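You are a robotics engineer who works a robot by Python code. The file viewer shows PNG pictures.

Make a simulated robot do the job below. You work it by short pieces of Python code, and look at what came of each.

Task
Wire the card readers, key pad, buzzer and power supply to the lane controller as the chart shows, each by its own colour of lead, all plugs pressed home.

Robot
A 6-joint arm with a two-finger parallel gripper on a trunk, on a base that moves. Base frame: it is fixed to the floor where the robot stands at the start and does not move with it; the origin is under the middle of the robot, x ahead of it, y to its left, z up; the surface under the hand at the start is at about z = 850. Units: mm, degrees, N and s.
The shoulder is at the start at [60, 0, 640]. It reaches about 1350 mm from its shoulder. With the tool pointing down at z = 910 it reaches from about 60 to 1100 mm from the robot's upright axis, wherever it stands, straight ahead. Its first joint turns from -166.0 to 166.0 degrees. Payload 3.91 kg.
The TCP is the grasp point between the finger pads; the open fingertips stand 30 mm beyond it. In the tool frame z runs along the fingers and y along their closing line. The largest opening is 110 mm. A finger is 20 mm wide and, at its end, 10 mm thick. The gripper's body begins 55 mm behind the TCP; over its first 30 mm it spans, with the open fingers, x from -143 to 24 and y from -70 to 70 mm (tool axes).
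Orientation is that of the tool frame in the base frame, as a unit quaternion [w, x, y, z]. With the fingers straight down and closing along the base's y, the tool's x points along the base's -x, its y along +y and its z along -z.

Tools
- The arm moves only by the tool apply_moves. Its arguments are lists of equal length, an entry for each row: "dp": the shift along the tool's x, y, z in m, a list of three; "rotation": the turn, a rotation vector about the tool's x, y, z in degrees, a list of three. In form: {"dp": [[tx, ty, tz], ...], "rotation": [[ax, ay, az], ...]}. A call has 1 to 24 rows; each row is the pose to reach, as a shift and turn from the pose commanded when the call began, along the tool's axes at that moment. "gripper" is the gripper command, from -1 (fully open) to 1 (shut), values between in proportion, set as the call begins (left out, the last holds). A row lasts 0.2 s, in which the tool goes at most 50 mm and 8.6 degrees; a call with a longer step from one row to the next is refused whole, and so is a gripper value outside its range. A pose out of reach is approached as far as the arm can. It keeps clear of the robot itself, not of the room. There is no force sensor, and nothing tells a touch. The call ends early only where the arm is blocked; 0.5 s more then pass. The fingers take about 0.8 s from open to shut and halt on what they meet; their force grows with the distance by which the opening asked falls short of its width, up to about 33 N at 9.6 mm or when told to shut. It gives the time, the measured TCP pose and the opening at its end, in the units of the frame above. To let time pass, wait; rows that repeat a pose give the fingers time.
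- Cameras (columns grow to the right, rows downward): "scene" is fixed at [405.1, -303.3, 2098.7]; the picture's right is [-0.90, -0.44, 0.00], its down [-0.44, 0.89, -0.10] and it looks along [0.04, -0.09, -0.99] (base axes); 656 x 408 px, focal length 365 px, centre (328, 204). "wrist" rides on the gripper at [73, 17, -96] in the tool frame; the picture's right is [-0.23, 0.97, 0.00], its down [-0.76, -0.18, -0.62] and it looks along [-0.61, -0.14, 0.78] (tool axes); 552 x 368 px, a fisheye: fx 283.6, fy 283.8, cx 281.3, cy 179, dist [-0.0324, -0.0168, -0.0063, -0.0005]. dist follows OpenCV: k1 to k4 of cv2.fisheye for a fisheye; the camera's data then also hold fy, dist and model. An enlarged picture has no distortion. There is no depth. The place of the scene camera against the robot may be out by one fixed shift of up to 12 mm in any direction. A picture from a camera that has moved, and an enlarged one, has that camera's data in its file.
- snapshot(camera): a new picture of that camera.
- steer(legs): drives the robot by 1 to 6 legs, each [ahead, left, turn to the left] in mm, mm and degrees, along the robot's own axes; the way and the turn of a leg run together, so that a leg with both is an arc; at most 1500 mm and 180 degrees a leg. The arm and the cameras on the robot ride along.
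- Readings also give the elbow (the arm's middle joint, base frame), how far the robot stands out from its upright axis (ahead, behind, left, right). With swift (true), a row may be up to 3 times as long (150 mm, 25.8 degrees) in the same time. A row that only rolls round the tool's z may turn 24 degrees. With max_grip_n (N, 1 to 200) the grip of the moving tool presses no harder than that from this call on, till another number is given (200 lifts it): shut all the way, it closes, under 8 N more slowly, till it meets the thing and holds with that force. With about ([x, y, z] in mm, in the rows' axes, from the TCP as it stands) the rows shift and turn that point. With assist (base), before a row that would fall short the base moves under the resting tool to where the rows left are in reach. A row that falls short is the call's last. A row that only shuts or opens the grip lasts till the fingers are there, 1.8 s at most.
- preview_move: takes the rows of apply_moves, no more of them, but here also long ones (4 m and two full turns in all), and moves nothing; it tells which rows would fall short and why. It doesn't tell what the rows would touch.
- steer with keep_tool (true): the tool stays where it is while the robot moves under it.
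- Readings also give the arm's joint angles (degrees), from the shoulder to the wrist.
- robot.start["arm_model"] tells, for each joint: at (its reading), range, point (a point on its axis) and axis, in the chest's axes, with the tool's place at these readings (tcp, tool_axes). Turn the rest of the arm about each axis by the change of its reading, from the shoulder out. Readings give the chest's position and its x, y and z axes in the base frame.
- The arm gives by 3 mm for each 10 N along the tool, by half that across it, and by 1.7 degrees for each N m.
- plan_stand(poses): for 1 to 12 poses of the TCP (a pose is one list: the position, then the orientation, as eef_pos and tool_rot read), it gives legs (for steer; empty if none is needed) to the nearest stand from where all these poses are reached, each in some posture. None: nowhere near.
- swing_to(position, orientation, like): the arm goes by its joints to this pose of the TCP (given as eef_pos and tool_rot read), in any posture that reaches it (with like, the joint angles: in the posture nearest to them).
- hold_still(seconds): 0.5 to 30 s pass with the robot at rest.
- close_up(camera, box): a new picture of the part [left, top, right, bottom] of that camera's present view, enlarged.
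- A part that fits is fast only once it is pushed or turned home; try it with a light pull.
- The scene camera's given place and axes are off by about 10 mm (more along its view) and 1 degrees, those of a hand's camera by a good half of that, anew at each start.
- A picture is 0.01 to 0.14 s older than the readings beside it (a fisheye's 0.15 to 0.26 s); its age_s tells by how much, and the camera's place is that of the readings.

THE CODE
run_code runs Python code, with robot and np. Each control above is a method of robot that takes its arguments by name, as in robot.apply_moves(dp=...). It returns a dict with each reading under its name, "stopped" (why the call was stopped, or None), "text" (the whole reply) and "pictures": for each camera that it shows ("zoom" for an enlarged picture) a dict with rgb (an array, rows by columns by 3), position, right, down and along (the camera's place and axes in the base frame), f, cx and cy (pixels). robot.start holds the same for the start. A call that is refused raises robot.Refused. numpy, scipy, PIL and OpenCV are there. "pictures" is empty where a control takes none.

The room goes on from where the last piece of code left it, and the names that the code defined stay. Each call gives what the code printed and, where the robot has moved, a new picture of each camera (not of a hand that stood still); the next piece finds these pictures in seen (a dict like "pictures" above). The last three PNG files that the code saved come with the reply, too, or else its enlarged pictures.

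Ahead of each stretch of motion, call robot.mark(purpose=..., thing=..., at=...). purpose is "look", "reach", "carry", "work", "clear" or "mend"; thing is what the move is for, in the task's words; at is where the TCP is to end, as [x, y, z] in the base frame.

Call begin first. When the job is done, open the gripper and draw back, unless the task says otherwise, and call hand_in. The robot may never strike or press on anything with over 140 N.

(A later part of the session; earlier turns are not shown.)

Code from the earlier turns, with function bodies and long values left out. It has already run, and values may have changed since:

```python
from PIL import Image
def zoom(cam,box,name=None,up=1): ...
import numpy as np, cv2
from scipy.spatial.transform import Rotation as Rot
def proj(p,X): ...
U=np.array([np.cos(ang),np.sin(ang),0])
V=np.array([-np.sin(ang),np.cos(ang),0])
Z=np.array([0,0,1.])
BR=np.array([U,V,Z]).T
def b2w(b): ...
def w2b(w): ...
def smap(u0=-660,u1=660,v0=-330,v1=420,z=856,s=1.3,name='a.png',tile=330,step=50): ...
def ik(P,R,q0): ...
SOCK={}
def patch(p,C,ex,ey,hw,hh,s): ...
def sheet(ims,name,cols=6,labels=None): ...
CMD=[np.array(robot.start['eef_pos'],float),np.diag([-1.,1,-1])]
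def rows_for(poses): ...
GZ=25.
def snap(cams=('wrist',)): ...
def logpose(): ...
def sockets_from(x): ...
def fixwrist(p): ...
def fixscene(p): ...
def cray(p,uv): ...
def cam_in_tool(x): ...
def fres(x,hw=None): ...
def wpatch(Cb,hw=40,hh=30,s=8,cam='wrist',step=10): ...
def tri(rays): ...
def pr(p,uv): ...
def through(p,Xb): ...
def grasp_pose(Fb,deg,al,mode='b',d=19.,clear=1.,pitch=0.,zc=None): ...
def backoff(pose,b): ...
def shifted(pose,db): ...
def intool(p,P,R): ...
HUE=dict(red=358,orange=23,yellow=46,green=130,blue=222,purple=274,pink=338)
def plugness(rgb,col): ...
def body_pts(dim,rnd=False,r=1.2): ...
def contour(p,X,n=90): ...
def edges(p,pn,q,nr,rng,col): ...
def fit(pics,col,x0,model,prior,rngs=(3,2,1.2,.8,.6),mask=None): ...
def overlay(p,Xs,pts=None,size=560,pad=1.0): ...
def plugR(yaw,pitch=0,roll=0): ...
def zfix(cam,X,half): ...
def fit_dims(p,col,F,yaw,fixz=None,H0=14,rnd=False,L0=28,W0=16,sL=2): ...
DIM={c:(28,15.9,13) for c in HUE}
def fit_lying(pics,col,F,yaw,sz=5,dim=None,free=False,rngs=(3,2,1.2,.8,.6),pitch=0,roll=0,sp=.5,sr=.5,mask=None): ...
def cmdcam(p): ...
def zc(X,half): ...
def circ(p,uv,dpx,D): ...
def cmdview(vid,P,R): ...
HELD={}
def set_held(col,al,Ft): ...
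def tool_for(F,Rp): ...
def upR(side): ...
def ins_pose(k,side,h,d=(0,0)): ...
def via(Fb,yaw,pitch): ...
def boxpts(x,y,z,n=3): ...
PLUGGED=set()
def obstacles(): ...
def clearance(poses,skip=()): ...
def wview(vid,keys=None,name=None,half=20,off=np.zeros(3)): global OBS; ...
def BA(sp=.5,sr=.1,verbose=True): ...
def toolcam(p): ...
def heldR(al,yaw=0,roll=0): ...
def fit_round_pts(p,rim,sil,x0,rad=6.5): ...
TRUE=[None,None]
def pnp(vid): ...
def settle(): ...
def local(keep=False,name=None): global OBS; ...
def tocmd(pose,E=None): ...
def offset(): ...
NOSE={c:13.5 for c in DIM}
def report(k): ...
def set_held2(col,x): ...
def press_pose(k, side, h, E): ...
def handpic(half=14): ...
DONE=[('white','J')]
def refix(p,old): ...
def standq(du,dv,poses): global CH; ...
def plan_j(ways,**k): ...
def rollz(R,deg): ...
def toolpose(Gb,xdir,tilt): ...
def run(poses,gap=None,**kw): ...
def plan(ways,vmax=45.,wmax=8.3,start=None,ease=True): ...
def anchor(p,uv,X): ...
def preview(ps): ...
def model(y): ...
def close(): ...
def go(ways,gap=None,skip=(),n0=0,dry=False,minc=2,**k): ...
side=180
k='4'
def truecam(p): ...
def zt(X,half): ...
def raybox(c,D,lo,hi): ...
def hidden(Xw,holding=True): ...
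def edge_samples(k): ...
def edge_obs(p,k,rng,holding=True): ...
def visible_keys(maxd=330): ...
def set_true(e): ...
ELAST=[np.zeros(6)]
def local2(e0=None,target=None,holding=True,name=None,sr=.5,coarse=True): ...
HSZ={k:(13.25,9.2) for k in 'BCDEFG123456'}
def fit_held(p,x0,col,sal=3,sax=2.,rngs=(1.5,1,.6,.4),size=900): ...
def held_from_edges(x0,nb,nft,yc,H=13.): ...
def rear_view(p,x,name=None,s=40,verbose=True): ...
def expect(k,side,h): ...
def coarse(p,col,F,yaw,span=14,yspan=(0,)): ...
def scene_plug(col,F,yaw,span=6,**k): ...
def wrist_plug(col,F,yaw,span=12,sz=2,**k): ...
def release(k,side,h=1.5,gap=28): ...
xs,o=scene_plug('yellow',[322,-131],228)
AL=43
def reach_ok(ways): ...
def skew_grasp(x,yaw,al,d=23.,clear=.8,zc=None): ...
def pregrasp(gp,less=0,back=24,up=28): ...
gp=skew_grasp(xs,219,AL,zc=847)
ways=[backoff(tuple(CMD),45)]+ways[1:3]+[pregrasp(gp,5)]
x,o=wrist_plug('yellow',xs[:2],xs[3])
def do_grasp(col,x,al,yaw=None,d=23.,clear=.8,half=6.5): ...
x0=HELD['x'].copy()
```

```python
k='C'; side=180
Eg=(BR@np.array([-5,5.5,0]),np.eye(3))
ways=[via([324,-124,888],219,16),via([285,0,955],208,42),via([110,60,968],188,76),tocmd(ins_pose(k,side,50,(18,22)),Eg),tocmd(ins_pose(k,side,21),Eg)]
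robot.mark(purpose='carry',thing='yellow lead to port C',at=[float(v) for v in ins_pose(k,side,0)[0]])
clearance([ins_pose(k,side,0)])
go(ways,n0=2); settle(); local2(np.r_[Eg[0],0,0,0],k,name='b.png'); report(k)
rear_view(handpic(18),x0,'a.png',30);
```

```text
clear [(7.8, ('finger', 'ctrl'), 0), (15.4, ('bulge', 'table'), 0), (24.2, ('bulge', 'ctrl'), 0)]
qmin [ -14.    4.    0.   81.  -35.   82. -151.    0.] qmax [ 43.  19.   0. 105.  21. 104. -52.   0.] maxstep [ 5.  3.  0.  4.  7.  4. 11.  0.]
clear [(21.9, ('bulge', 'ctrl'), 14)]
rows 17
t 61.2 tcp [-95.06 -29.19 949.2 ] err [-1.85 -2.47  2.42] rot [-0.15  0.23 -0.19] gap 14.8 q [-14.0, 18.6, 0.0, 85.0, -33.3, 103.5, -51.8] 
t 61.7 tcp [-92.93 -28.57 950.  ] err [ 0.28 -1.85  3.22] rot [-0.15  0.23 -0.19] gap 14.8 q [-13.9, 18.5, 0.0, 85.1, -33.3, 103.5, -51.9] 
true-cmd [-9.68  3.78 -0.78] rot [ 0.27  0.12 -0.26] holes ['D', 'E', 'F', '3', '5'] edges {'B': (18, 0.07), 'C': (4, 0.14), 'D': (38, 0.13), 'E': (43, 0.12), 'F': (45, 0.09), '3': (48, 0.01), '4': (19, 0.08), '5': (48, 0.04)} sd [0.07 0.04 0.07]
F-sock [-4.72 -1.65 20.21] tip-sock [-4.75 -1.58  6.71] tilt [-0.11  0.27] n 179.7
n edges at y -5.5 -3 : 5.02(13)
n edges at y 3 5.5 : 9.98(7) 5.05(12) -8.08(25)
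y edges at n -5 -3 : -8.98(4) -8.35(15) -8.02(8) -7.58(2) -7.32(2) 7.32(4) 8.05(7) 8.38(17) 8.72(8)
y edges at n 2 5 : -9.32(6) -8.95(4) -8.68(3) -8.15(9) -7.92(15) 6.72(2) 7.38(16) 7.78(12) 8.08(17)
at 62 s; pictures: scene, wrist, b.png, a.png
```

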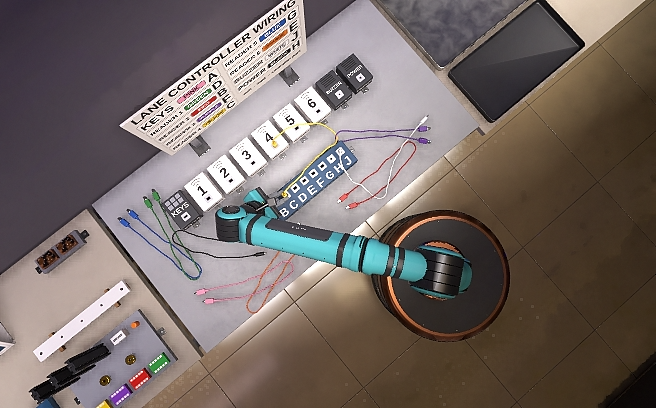

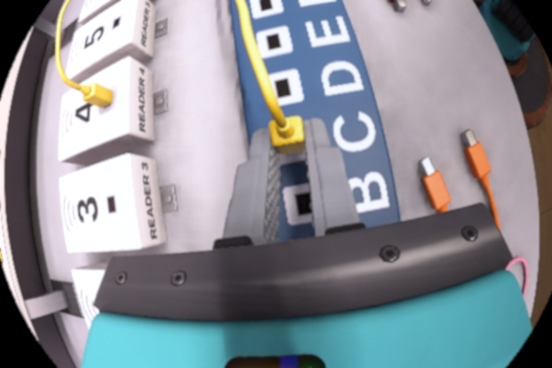

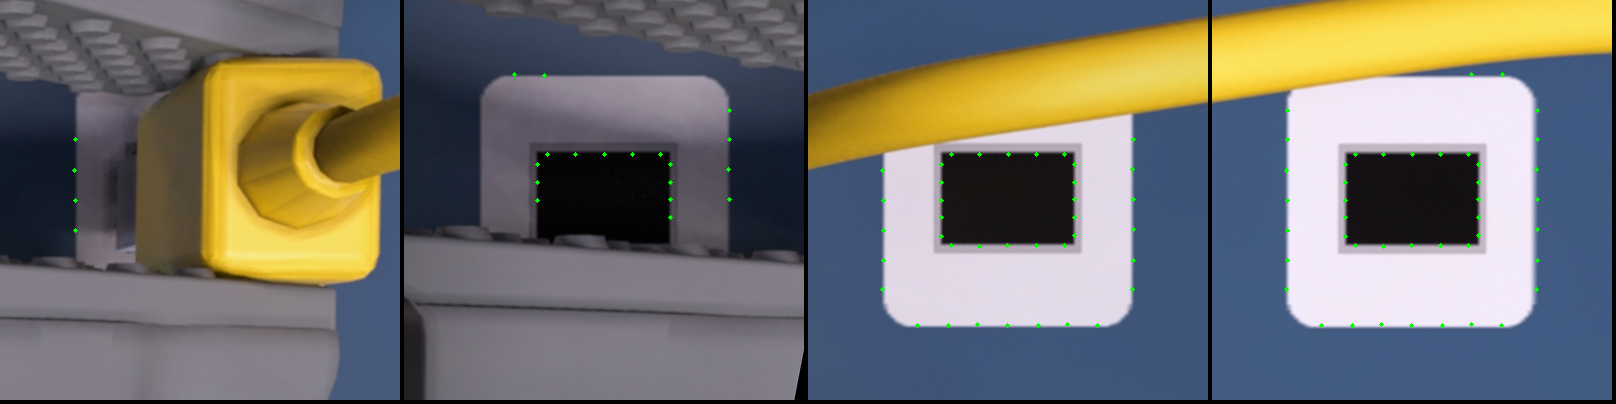

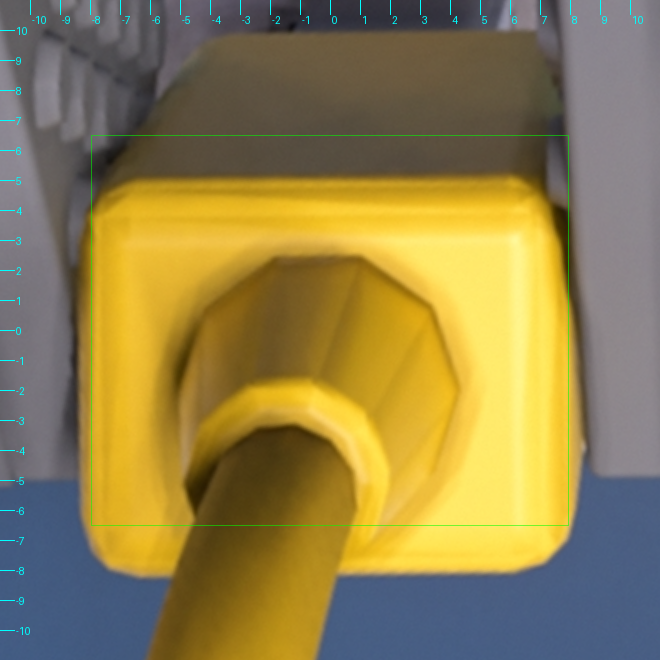

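```python
x1=x0.copy(); x1[:3]-=heldR(x0[3])[:,0]*1.0
rear_view(handpic(18),x1)
held_from_edges(x0,-8.12,9.88,-.25)
xx=HELD['x'].copy(); xx[5]=1.0; set_held2('yellow',xx)
set_true(ELAST[0]); report(k); E=offset()
def nose_view(k,name='c.png',s=22,hw=17):
    p=zt(SOCK[k]+Z*6,22); im=patch(p,SOCK[k],U,V,hw,hw,s).copy()
    F=TRUE[0]+TRUE[1]@HELD['F']; Rp=TRUE[1]@HELD['R']; c=p['position']; col=HELD['col']
    def px(X):
        X=np.atleast_2d(X); X=c+(X-c)*((SOCK[k][2]-c[2])/(X[:,2]-c[2]))[:,None]; b=(X-SOCK[k])@BR
        return np.round(np.c_[(hw+b[:,0])*s-.5,(hw-b[:,1])*s-.5]*8).astype(np.int32)
    def hull(X,colr): q=px(X); cv2.polylines(im,[cv2.convexHull(q)],True,colr,1,cv2.LINE_AA,3)
    hull(F+body_pts(DIM[col],col in('white','black'))@Rp.T,(0,255,0))
    w,h=NOSEWH[col]
    if col in('white','black'): a=np.arange(24)*np.pi/12; N=np.array([[x,w/2*np.cos(t),w/2*np.sin(t)] for x in (0,NOSE[col]-1) for t in a])
    else: N=np.array([[x,sy*y,sz*h/2] for x,y in ((0,w/2),(NOSE[col]-2.5,w/2),(NOSE[col],w/2-2)) for sy in(1,-1) for sz in(1,-1)])
    hull(F+N@Rp.T,(255,0,255))
    a,b=np.array(HSZ[k])/2; hull(SOCK[k]+np.array([[a,b,0],[-a,b,0],[-a,-b,0],[a,-b,0]])@BR.T,(0,255,255))
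    raw=patch(p,SOCK[k],U,V,hw,hw,s); raw=(255*(raw/255.)**.6).astype(np.uint8)
    sheet([im,raw],name)
NOSEWH={c:(8,12) for c in DIM}; NOSEWH.update(pink=(4.5,12),white=(3.5,3.5),black=(5.5,5.5))
robot.mark(purpose='work',thing='yellow plug into port C',at=[float(v) for v in ins_pose(k,side,0)[0]])
r=run([tocmd(ins_pose(k,side,h),E) for h in (18,16.5,16)]); settle(); local2(target=k,coarse=False); report(k); nose_view(k)
```

```text
n edges at y -5.5 -3 : 5.21(10) 4.71(5)
n edges at y 3 5.5 : 10.16(6) 5.26(9) 4.69(3) -7.79(20)
y edges at n -5 -3 : -8.89(2) -8.19(11) -7.86(6) 7.34(3) 8.09(5) 8.41(14) 8.76(6)
y edges at n 2 5 : -9.14(4) -8.76(3) -8.49(2) -8.06(7) -7.76(11) 7.19(6) 7.51(14) 7.84(10) 8.11(12)
rear n -1.62 front n -1.16 alpha 44.02 F [-9.46 -0.65 43.3 ]
F-sock [-3.58 -1.4  20.21] tip-sock [-3.84 -1.34  6.71] tilt [-1.14  0.28] n 178.7
t 62.5 tcp [-91.16 -28.11 945.4 ] err [-0.8  -2.45  3.28] rot [-0.09  0.1  -0.04] gap 14.8 q [-14.0, 18.5, 0.0, 85.8, -34.6, 103.1, -52.9] 
t 63.1 tcp [-91.46 -27.92 945.3 ] err [-1.1  -2.26  3.18] rot [-0.06  0.03  0.15] gap 14.8 q [-14.0, 18.5, 0.0, 85.7, -34.6, 103.0, -52.9] 
true-cmd [-10.1    4.1    0.29] rot [ 0.31  0.11 -0.08] holes [] edges {'B': (18, 0.05), 'C': (4, 0.19), 'D': (35, 0.11), 'E': (48, 0.12), 'F': (48, 0.1), '3': (48, 0.02), '4': (19, 0.06), '5': (48, 0.04)} sd [0.06 0.04 0.07]
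F-sock [-0.41  0.35 17.07] tip-sock [-0.41  0.36  3.57] tilt [0.01 0.03] n -179.8
at 63 s; pictures: scene, wrist, c.png
```

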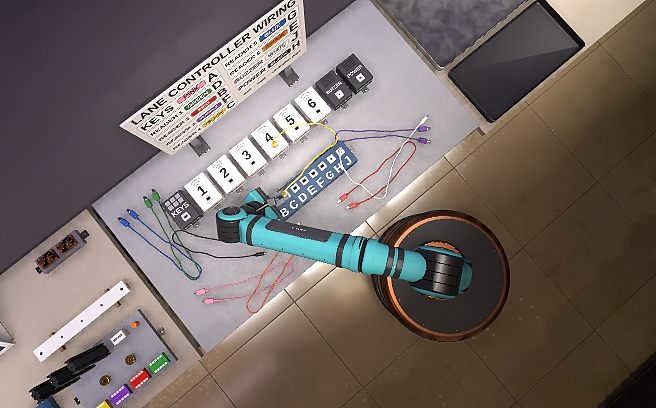

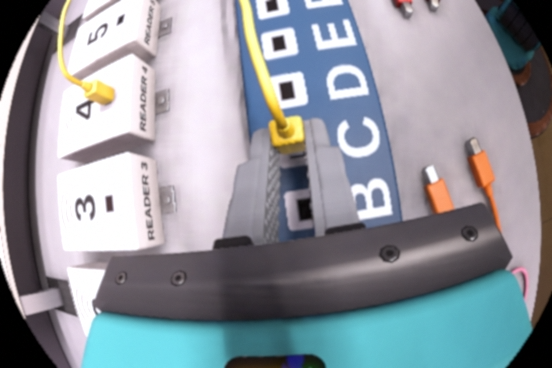

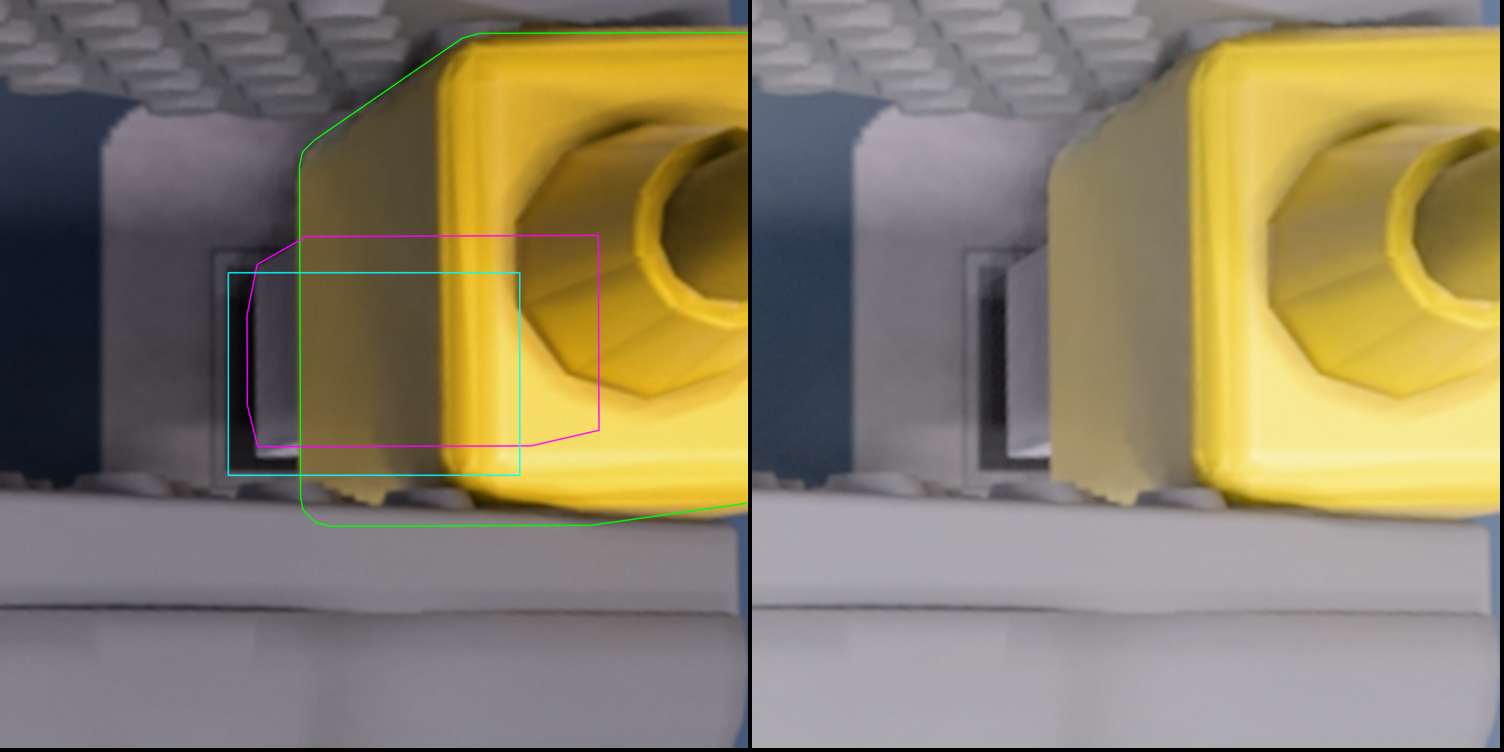

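```python
def sety(y):
    xx=HELD['x'].copy(); xx[1]=y; set_held2(HELD['col'],xx); set_true(ELAST[0])
def push_pull(k,side,deep=-5,pull=4.2,seat=1.5):
    global E
    E=offset()
    ps=[tocmd(ins_pose(k,side,h),E) for h in (15,13.5,11.5,8.5,5)]+[press_pose(k,side,h,E) for h in (1,-2.5,deep,deep,0,pull)]
    assert preview(ps)
    run(ps); settle(); local2(expect(k,side,seat),target=k); report(k)
    F=TRUE[0]+TRUE[1]@HELD['F']; h=(F-SOCK[k])[2]; print('seat height %.2f, pull stretch %.2f mm'%(h,pull-h)); return h
sety(-.3)
h=push_pull(k,side); rear_view(handpic(18),x0,'a.png',30);
```

```text
t 65.8 tcp [-90.25 -25.73 930.1 ] err [-0.3  -0.17  0.85] rot [-0.18  0.53 -0.24] gap 14.8 q [-13.8, 18.7, 0.0, 87.0, -33.9, 101.7, -51.8] 
t 66.3 tcp [-90.34 -25.77 930.5 ] err [-0.39 -0.21  1.25] rot [-0.18  0.53 -0.24] gap 14.8 q [-13.8, 18.7, 0.0, 87.0, -34.0, 101.7, -51.8] 
true-cmd [-9.52  4.27 -2.8 ] rot [ 0.32  0.59 -0.29] holes ['D', 'E', 'F', '3', '5'] edges {'B': (13, 0.05), 'C': (4, 0.1), 'D': (39, 0.12), 'E': (45, 0.13), 'F': (37, 0.1), '3': (48, 0.02), '4': (19, 0.05), '5': (48, 0.06)} sd [0.06 0.04 0.07]
F-sock [0.41 0.15 1.05] tip-sock [  0.29   0.15 -12.44] tilt [-0.49  0.01] n 179.8
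seat height 1.05, pull stretch 3.15 mm
n edges at y -5.5 -3 : 10.38(2) 9.98(3) 9.62(4) 5.02(11) 4.72(2)
n edges at y 3 5.5 : 10.78(8) 10.02(17) 5.05(9) -8.12(25)
y edges at n -5 -3 : -9.05(3) -8.35(13) -8.02(8) -7.58(2) -7.32(2) 7.32(4) 8.05(7) 8.38(9) 8.55(15) 8.82(5)
y edges at n 2 5 : -9.35(5) -8.95(4) -8.72(2) -8.15(9) -7.92(14) 7.42(12) 7.78(5) 7.88(5) 8.05(6) 8.25(7)
at 66 s; pictures: scene, wrist, a.png
```

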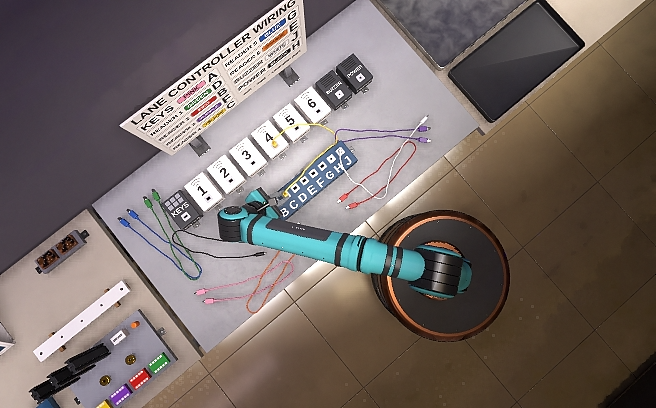

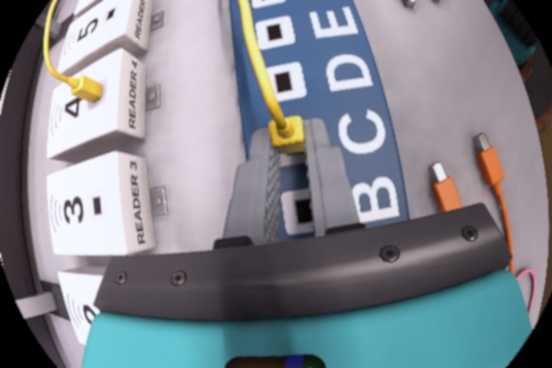

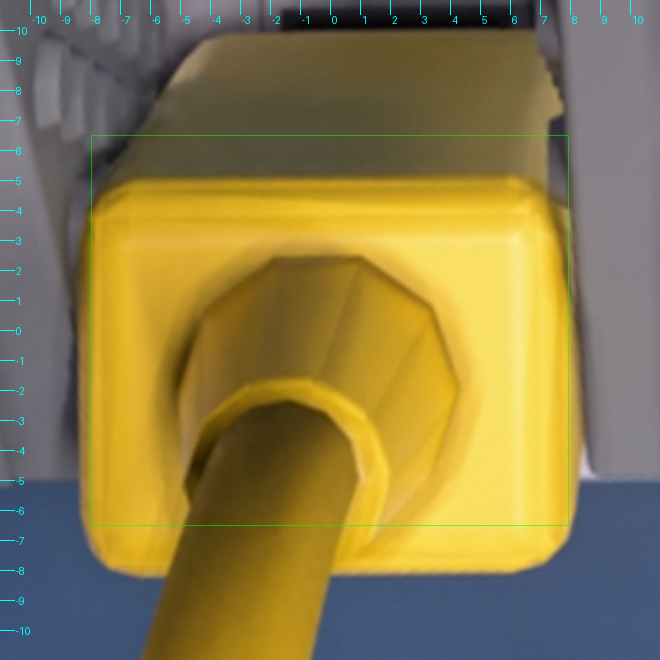

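```python
PLUGGED.add('C'); DONE.append(('yellow','C'))
smap(-120,620,-290,250,853,2.4,'a.png',tile=250);
```

```text
at 66 s; pictures: a.png
```

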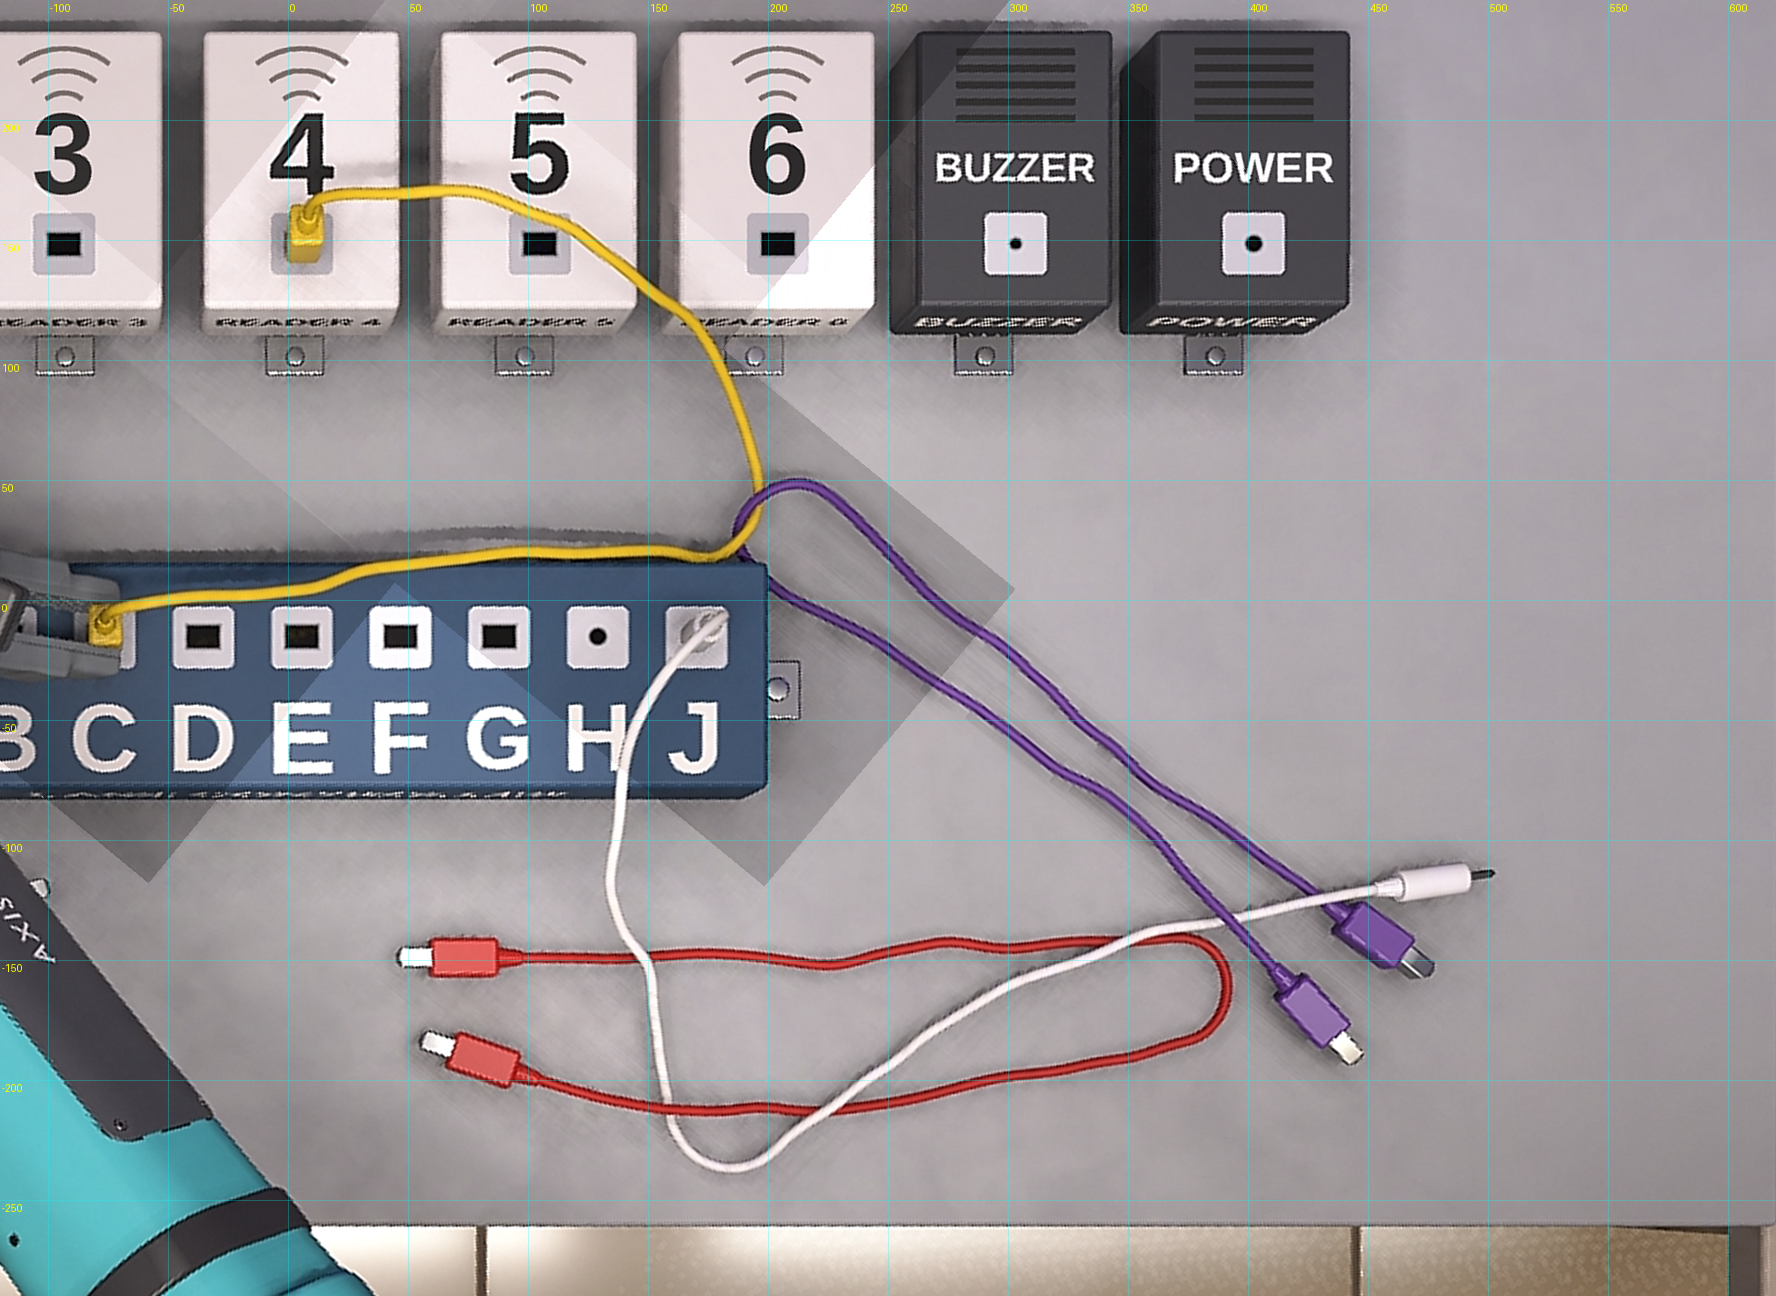

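```python
xs,o=scene_plug('purple',[436,-180],-50)
AL=34.5
gp=grasp_pose(xs[:2]-[1,0],xs[3],AL,d=23.5,zc=847)
ways=[backoff(press_pose(k,side,1,E),45),toolpose([-10,-70,1000],-45,-22),toolpose([170,-110,1010],-120,0),toolpose([350,-130,960],-195,30),pregrasp(gp,3)]
ps=go(ways,dry=True,n0=1); print(reach_ok(ways+[gp]))
```

```text
coarse 0.3 [ 434.  -182.   852.5] -55
purple [ 434.79 -181.88  852.5   -53.9     0.1     0.23   28.     15.9    13.  ] [62] 27 0.49 sd [0.18 0.14 0.05 0.74 0.5  0.5 ]
qmin [-15.  -9.   0.  79. -34.  80. -52.   0.] qmax [ 29.  20.   0. 108.   0. 110. 142.   0.] maxstep [2. 3. 0. 4. 5. 4. 8. 0.]
clear []
would fall short: row 18, 19, 20, 21, 22, 23, 24 (row 18: joint 6 at its end (1 is at the shoulder); short by 10.0 mm and 87.0 degrees; another posture of the arm reaches the last pose; with assist the robot looks for a place from which the rows are in reach)
rows 33
False
at 66 s; pictures: scene, wrist, 410_zoom.png
```

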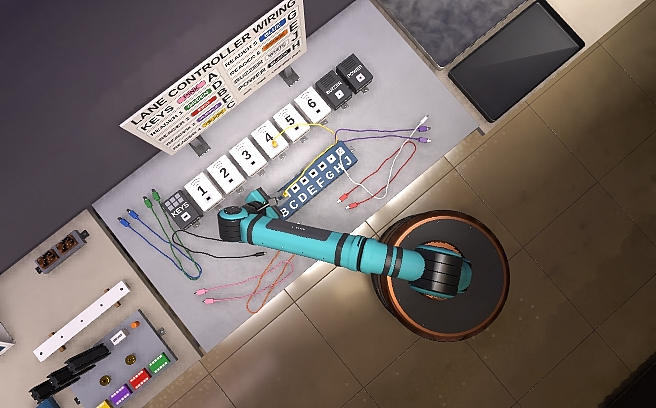

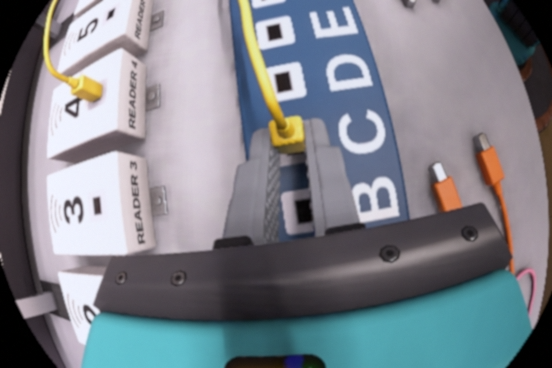

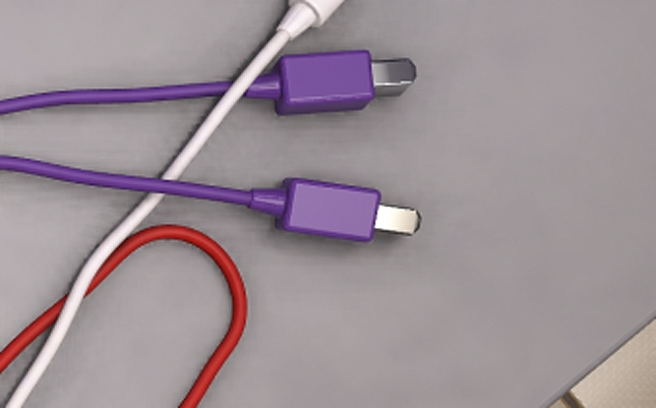

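```python
p=zfix('scene',b2w([428,-170,859]),62); q=proj(p,b2w([428,-170,859]))[0].astype(int)
print(p['rgb'][q[1],q[0]],cv2.cvtColor(p['rgb'][q[1]:q[1]+1,q[0]:q[0]+1].astype(np.float32)/255,cv2.COLOR_RGB2HSV))
def plugness(rgb,col):
    a=cv2.GaussianBlur(rgb,(0,0),0.8).astype(np.float32)/255; h=cv2.cvtColor(a,cv2.COLOR_RGB2HSV)
    if col=='white': return h[...,2]*np.clip((0.35-h[...,1])/.1,0,1)*2.5
    if col=='black': return (1-h[...,2])*2.5
    dh=np.abs((h[...,0]-HUE[col]+180)%360-180); s0={'pink':.17}.get(col,.23)
    return np.clip((h[...,1]-s0)/.13,0,1)*np.clip((24-dh)/8,0,1)*np.clip((h[...,2]-.08)/.05,0,1)
def prev_rows(ps):
    if len(ps)>24: ps=[ps[i] for i in np.linspace(0,len(ps)-1,24).round().astype(int)]
    dp,ro=rows_for(ps); ro=np.array(ro); last=np.zeros(3)
    for i in range(len(ro)):
        n=np.linalg.norm(ro[i])
        if n>1e-6:
            alt=ro[i]*(n-360)/n
            if np.linalg.norm(alt-last)<np.linalg.norm(ro[i]-last): ro[i]=alt
        last=ro[i]
    return robot.preview_move(dp=dp,rotation=ro.tolist())['text']
def preview(ps):
    t=prev_rows(ps)
    if t!='every row is in reach': print(t)
    return t=='every row is in reach'
def reach_ok(ways): return preview(plan(ways))
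xs,o=scene_plug('purple',[436,-180],-50); sheet(o,'a.png')
gp=grasp_pose(xs[:2]-[1,0],xs[3],AL,d=23.5,zc=847); ways[-1]=pregrasp(gp,3)
ps=go(ways,dry=True,n0=1); print(reach_ok(ways+[gp]))
```

```text
[147 115 172] [[[273.68   0.33   0.67]]]
coarse 0.68 [ 436.  -180.   852.5] -45
purple [ 434.79 -181.92  852.5   -53.98    0.09    0.24   28.     15.9    13.  ] [62] 27 0.42 sd [0.2  0.14 0.05 0.84 0.5  0.5 ]
qmin [-15.  -9.   0.  79. -34.  80. -52.   0.] qmax [ 29.  20.   0. 108.   0. 110. 142.   0.] maxstep [2. 3. 0. 4. 5. 4. 8. 0.]
clear []
rows 33
True
at 66 s; pictures: scene, wrist, a.png
```

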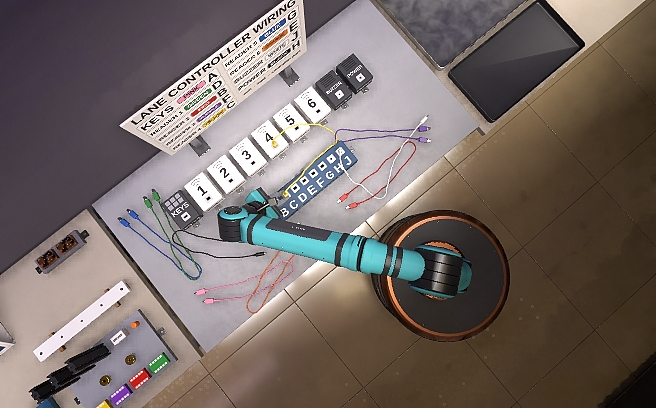

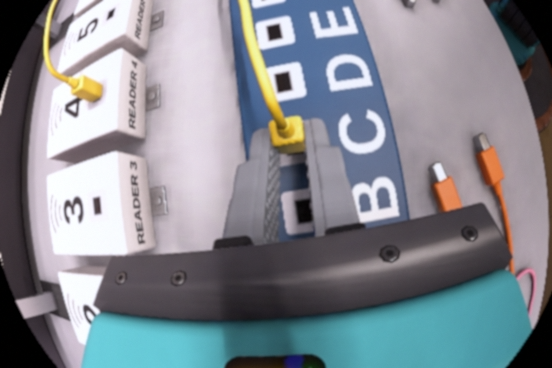

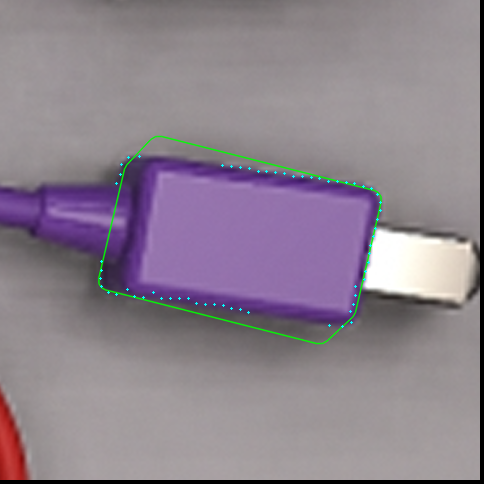

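```python
ims=[]
for r0 in (-25,25):
    x_,o=fit_lying([p],'purple',[436,-180,854.5],-46,sz=.05,roll=r0,sr=15,sp=3); ims+=o
sheet(ims,'b.png')
gp=grasp_pose([435,-180],-47,AL,d=23.5,zc=847); ways[-1]=pregrasp(gp,3)
release(k,side,1)
robot.mark(purpose='reach',thing='purple lead, first plug',at=[float(v) for v in gp[0]])
go(ways,n0=1); settle()
pw=zc(b2w([425,-170,854]),40); Image.fromarray(pw['rgb']).resize((1104,1104),Image.LANCZOS).save('a.png')
```

```text
purple [ 435.18 -180.79  854.5   -48.51   -1.76  -57.19   28.     15.9    13.  ] [81] 57 0.13 sd [0.16 0.13 0.05 0.57 1.41 0.56]
purple [ 435.14 -180.81  854.5   -47.45    1.83   18.78   28.     15.9    13.  ] [82] 68 0.1 sd [0.14 0.15 0.05 0.7  1.81 0.52]
t 67.0 tcp [-90.83 -25.66 930.3 ] err [-0.87 -0.1   4.25] rot [-0.38  0.17  0.02] gap 27.6 q [-13.9, 19.0, 0.0, 86.8, -34.1, 102.1, -52.1] 
qmin [-15.  -9.   0.  79. -36.  80. -52.   0.] qmax [ 27.  20.   0. 109.   0. 110. 138.   0.] maxstep [2. 3. 0. 4. 5. 4. 8. 0.]
clear []
rows 33
t 73.1 tcp [ 283.39 -126.22 1013.8 ] err [-0.41 -2.58  2.82] rot [-0.25  0.05 -0.13] gap 27.6 q [21.7, -8.6, 0.0, 105.8, -16.6, 81.1, 83.3] 
t 75.4 tcp [ 390.18 -133.84  902.9 ] err [ 0.05 -1.96  0.61] rot [-0.17  0.25  0.43] gap 27.6 q [27.1, 6.2, 0.0, 109.1, -35.9, 103.5, 137.6] 
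t 75.9 tcp [ 390.15 -133.53  902.6 ] err [ 0.02 -1.65  0.31] rot [-0.22  0.41  0.21] gap 27.6 q [27.1, 6.3, 0.0, 109.1, -35.9, 103.5, 137.6]
at 76 s; pictures: scene, wrist, b.png, a.png
```

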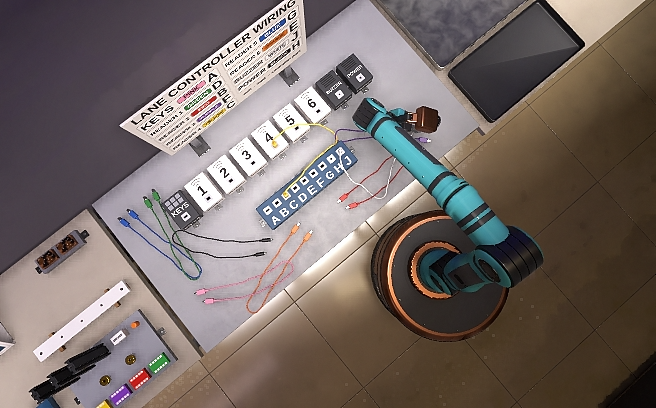

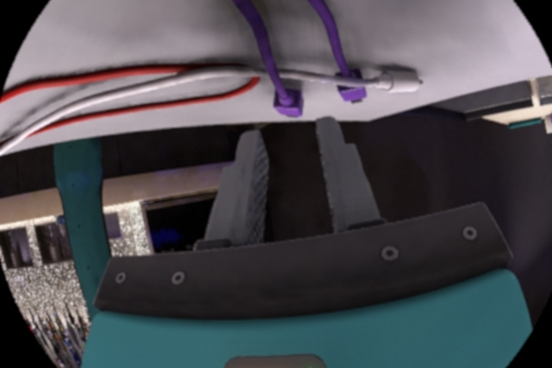

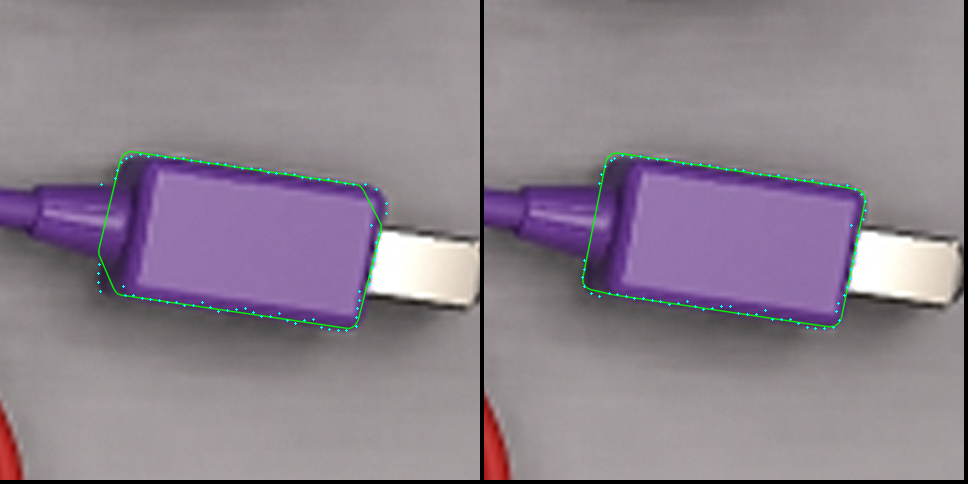

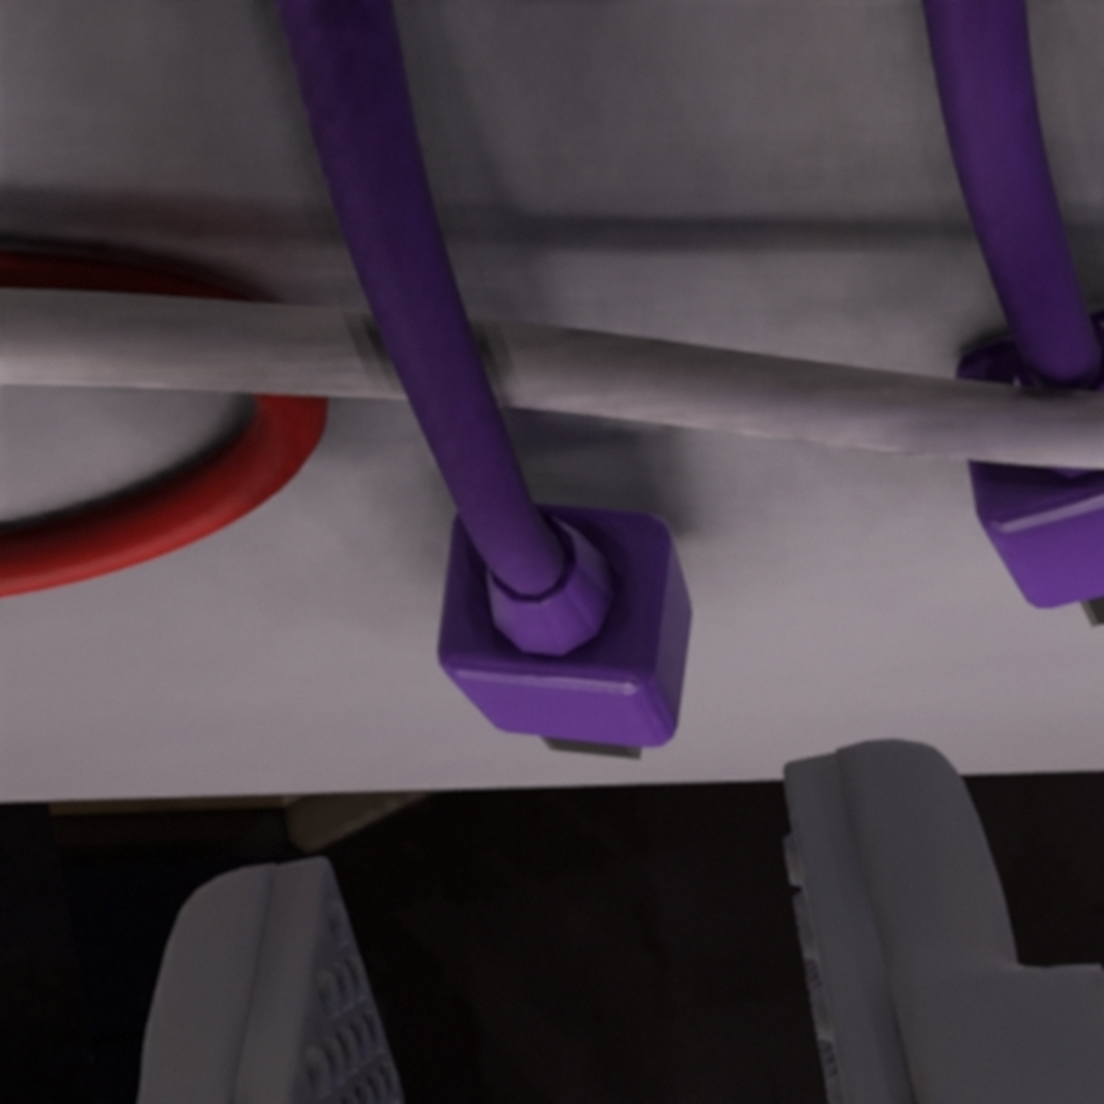

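```python
x,o=wrist_plug('purple',[435,-180,855],-47.5,roll=19,sr=10,pitch=5,sp=5,sz=3); sheet(o,'a.png')
def lowest(x,col):
    X=body_pts(DIM[col],col in('white','black'))@plugR(*x[3:6]).T; w,h=NOSEWH[col]
    N=np.array([[NOSE[col]-2,a*w/2,b*h/2] for a in(1,-1) for b in(1,-1)])@plugR(*x[3:6]).T
    return x[2]+X[:,2].min(),x[2]+N[:,2].min()
print(lowest(x,'purple'))
```

```text
coarse 0.58 [ 441. -186.  855.] -47.5
purple [ 438.23 -181.8   855.44  -45.76    1.53   18.26   28.     15.9    13.  ] [82] 80 0.02 sd [0.69 0.78 0.21 0.28 0.41 0.58]
(np.float64(847.1555659953889), np.float64(848.1891967795216))
at 76 s; pictures: a.png
```

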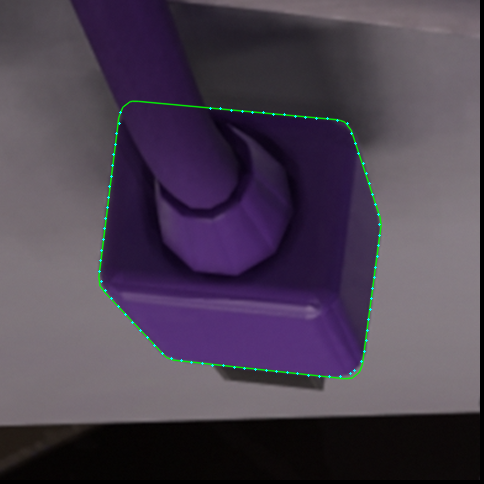

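```python
do_grasp('purple',x,35.5,half=8.3,d=23.5)
x0=HELD['x'].copy(); x0[3]=34; set_held2('purple',x0); rear_view(handpic(16),x0,'a.png',30);
```

```text
clear [(2.3, ('finger', 'table'), 3), (9.2, ('cam', 'table'), 3)]
t 77.1 tcp [ 407.41 -154.29  875.5 ] err [-1.43 -2.67  1.99] rot [-0.25  0.31 -0.03] gap 28.0 q [28.4, 6.0, 0.0, 113.3, -38.1, 100.7, 138.2] 
t 77.7 tcp [ 407.95 -153.29  875.6 ] err [-0.9  -1.67  2.09] rot [-0.13 -0.05  0.01] gap 17.3 q [28.3, 6.0, 0.0, 113.3, -38.3, 100.6, 138.4] 
F [-10.24  -0.4   44.43]
n edges at y -5.5 -3 : 5.78(22) 5.08(4)
n edges at y 3 5.5 : 8.08(18) 7.22(7) 6.82(4) -4.72(19) -10.88(5)
y edges at n -5 -3 : -9.25(9) 7.28(6) 7.55(5)
y edges at n 2 5 : -10.62(3) -10.12(3) -9.65(8) -9.28(5) -8.95(4) 7.38(11) 8.45(12) 8.65(6)
at 78 s; pictures: scene, wrist, a.png
```

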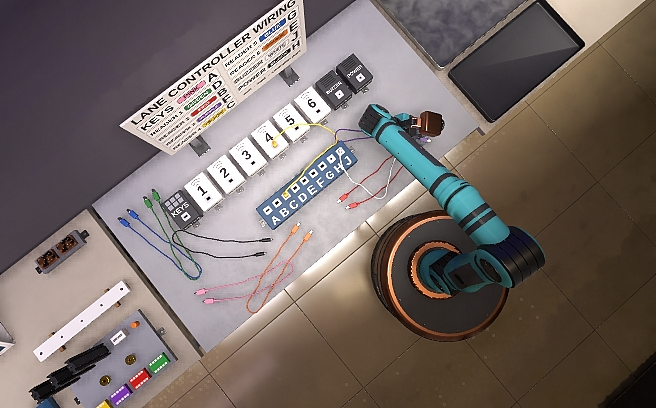

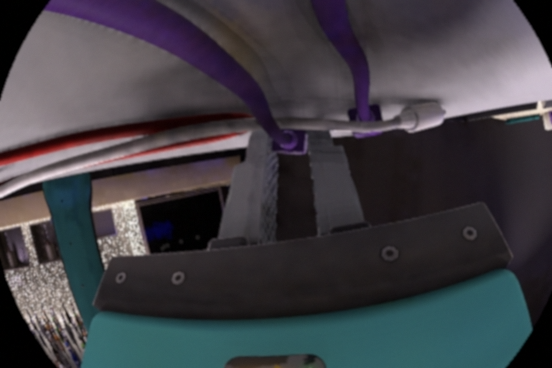

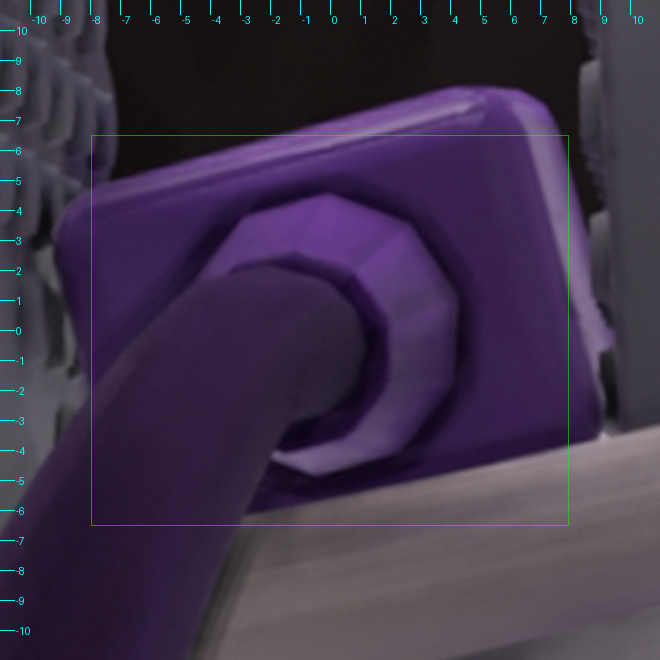

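```python
x0[5]=17; x0[1]-=.1; set_held2('purple',x0); a=rear_view(handpic(16),x0,'c.png',30)
k='F'; side=0
Eg=(BR@np.array([0,2,0]),np.eye(3))
def viaT(Fb,yaw,pitch,roll=None):
    return tool_for(b2w(Fb),plugR(yaw,pitch,HELD['x'][5] if roll is None else roll))
Rp=CMD[1]@HELD['R']; print('plug now',Rot.from_matrix(BR.T@Rp).as_euler('ZYX',degrees=True))
fin=ins_pose(k,side,0); print('tool side',np.degrees(np.arctan2(*(-fin[1][:,2]@BR)[1::-1])))
clearance([fin])
ways=[viaT([432,-174,893],-44,17),viaT([310,-30,960],-20,48),viaT([170,40,985],5,76),tocmd(ins_pose(k,side,62,(22,22)),Eg),tocmd(ins_pose(k,side,21),Eg)]
ps=go(ways,n0=2,dry=True)
```

```text
n edges at y -5.5 -3 : 6.78(17) 6.15(8) -5.28(6)
n edges at y 3 5.5 : 6.58(20) 6.02(6) 5.72(15) 5.35(3) -5.88(22) -6.72(3)
y edges at n -5 -3 : 8.02(8) 8.28(19) 8.72(6)
y edges at n 2 5 : -8.85(4) -8.38(11) -8.08(10) 8.25(12) 9.28(15) 9.95(7)
plug now [-45.76   1.5   17.  ]
tool side 17.0
clear [(9.2, ('bulge', 'ctrl'), 0), (10.6, ('finger', 'ctrl'), 0), (11.0, ('bulge', 'plugJ'), 0)]
qmin [ 17.   0.   0.  85. -36.  83.  73.   0.] qmax [ 31.  10.   0. 112.  34.  99. 137.   0.] maxstep [2. 3. 0. 5. 6. 4. 6. 0.]
clear [(11.0, ('bulge', 'plugJ'), 13)]
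rows 16
at 78 s; pictures: scene, wrist, c.png
```

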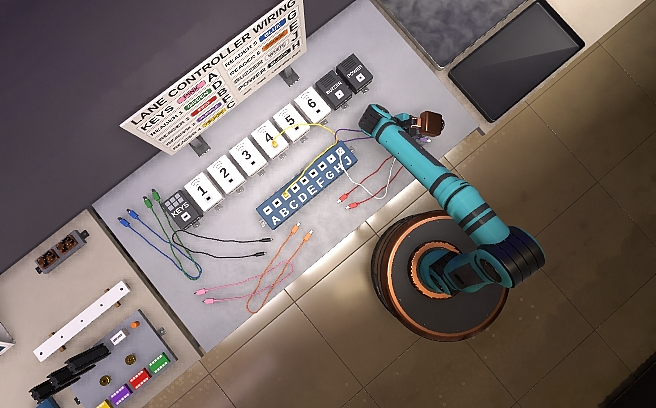

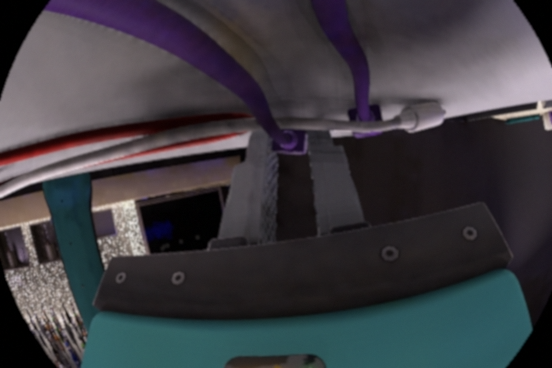

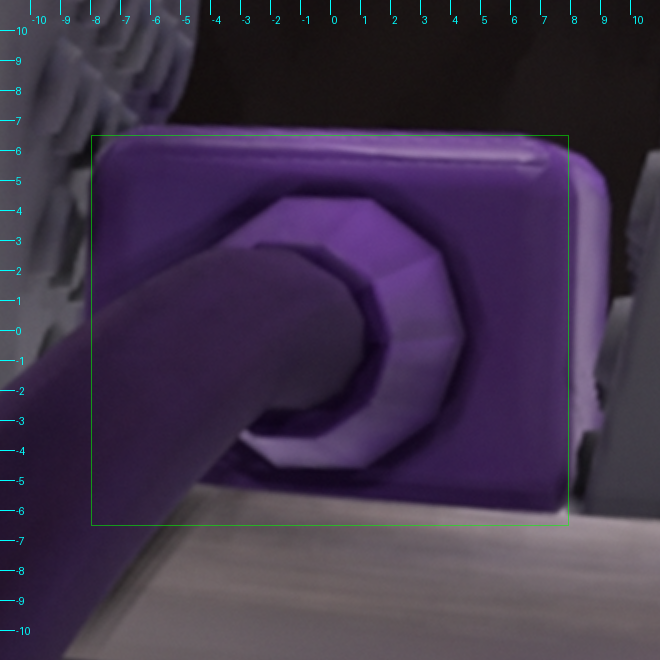

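```python
robot.mark(purpose='carry',thing='purple lead to port F',at=[float(v) for v in fin[0]])
go(ways,n0=2); settle(); local2(np.r_[Eg[0],0,0,0],k,name='b.png'); report(k)
ph=handpic(18); x0[5]=15.8; set_held2('purple',x0); rear_view(ph,x0,'a.png',40);
```

```text
qmin [ 17.   0.   0.  85. -36.  83.  73.   0.] qmax [ 31.  10.   0. 112.  34.  99. 137.   0.] maxstep [2. 3. 0. 5. 6. 4. 6. 0.]
clear [(11.0, ('bulge', 'plugJ'), 13)]
rows 16
t 81.6 tcp [ 59.43 -19.79 952.4 ] err [ 0.67 -2.26  1.18] rot [-0.2   0.03 -0.17] gap 14.9 q [17.3, 6.9, 0.0, 98.0, 33.8, 83.2, 73.2] 
t 82.1 tcp [ 59.39 -19.7  952.3 ] err [ 0.63 -2.17  1.08] rot [-0.23 -0.04 -0.08] gap 14.9 q [17.3, 7.0, 0.0, 98.0, 33.8, 83.2, 73.3] 
true-cmd [-4.81  3.94 -0.26] rot [-0.48  0.04 -0.13] holes ['E', 'G', '3'] edges {'D': (31, 0.12), 'E': (31, 0.15), 'F': (8, 0.13), 'G': (19, 0.05), '3': (48, 0.1), '4': (23, 0.02)} sd [0.07 0.08 0.14]
F-sock [-4.83  1.76 20.76] tip-sock [-4.84  1.64  7.26] tilt [-0.04 -0.48] n -0.1
n edges at y -5.5 -3 : 9.79(2) 7.16(2) 6.86(5) -5.16(4) -6.76(3)
n edges at y 3 5.5 : 10.49(3) 9.91(9) 4.69(5) -7.21(2) -8.94(3)
y edges at n -5 -3 : 6.66(4) 7.39(11)
y edges at n 2 5 : -9.19(6) -7.64(2) -6.69(4) 8.44(9) 8.76(3)
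at 82 s; pictures: scene, wrist, b.png, a.png
```

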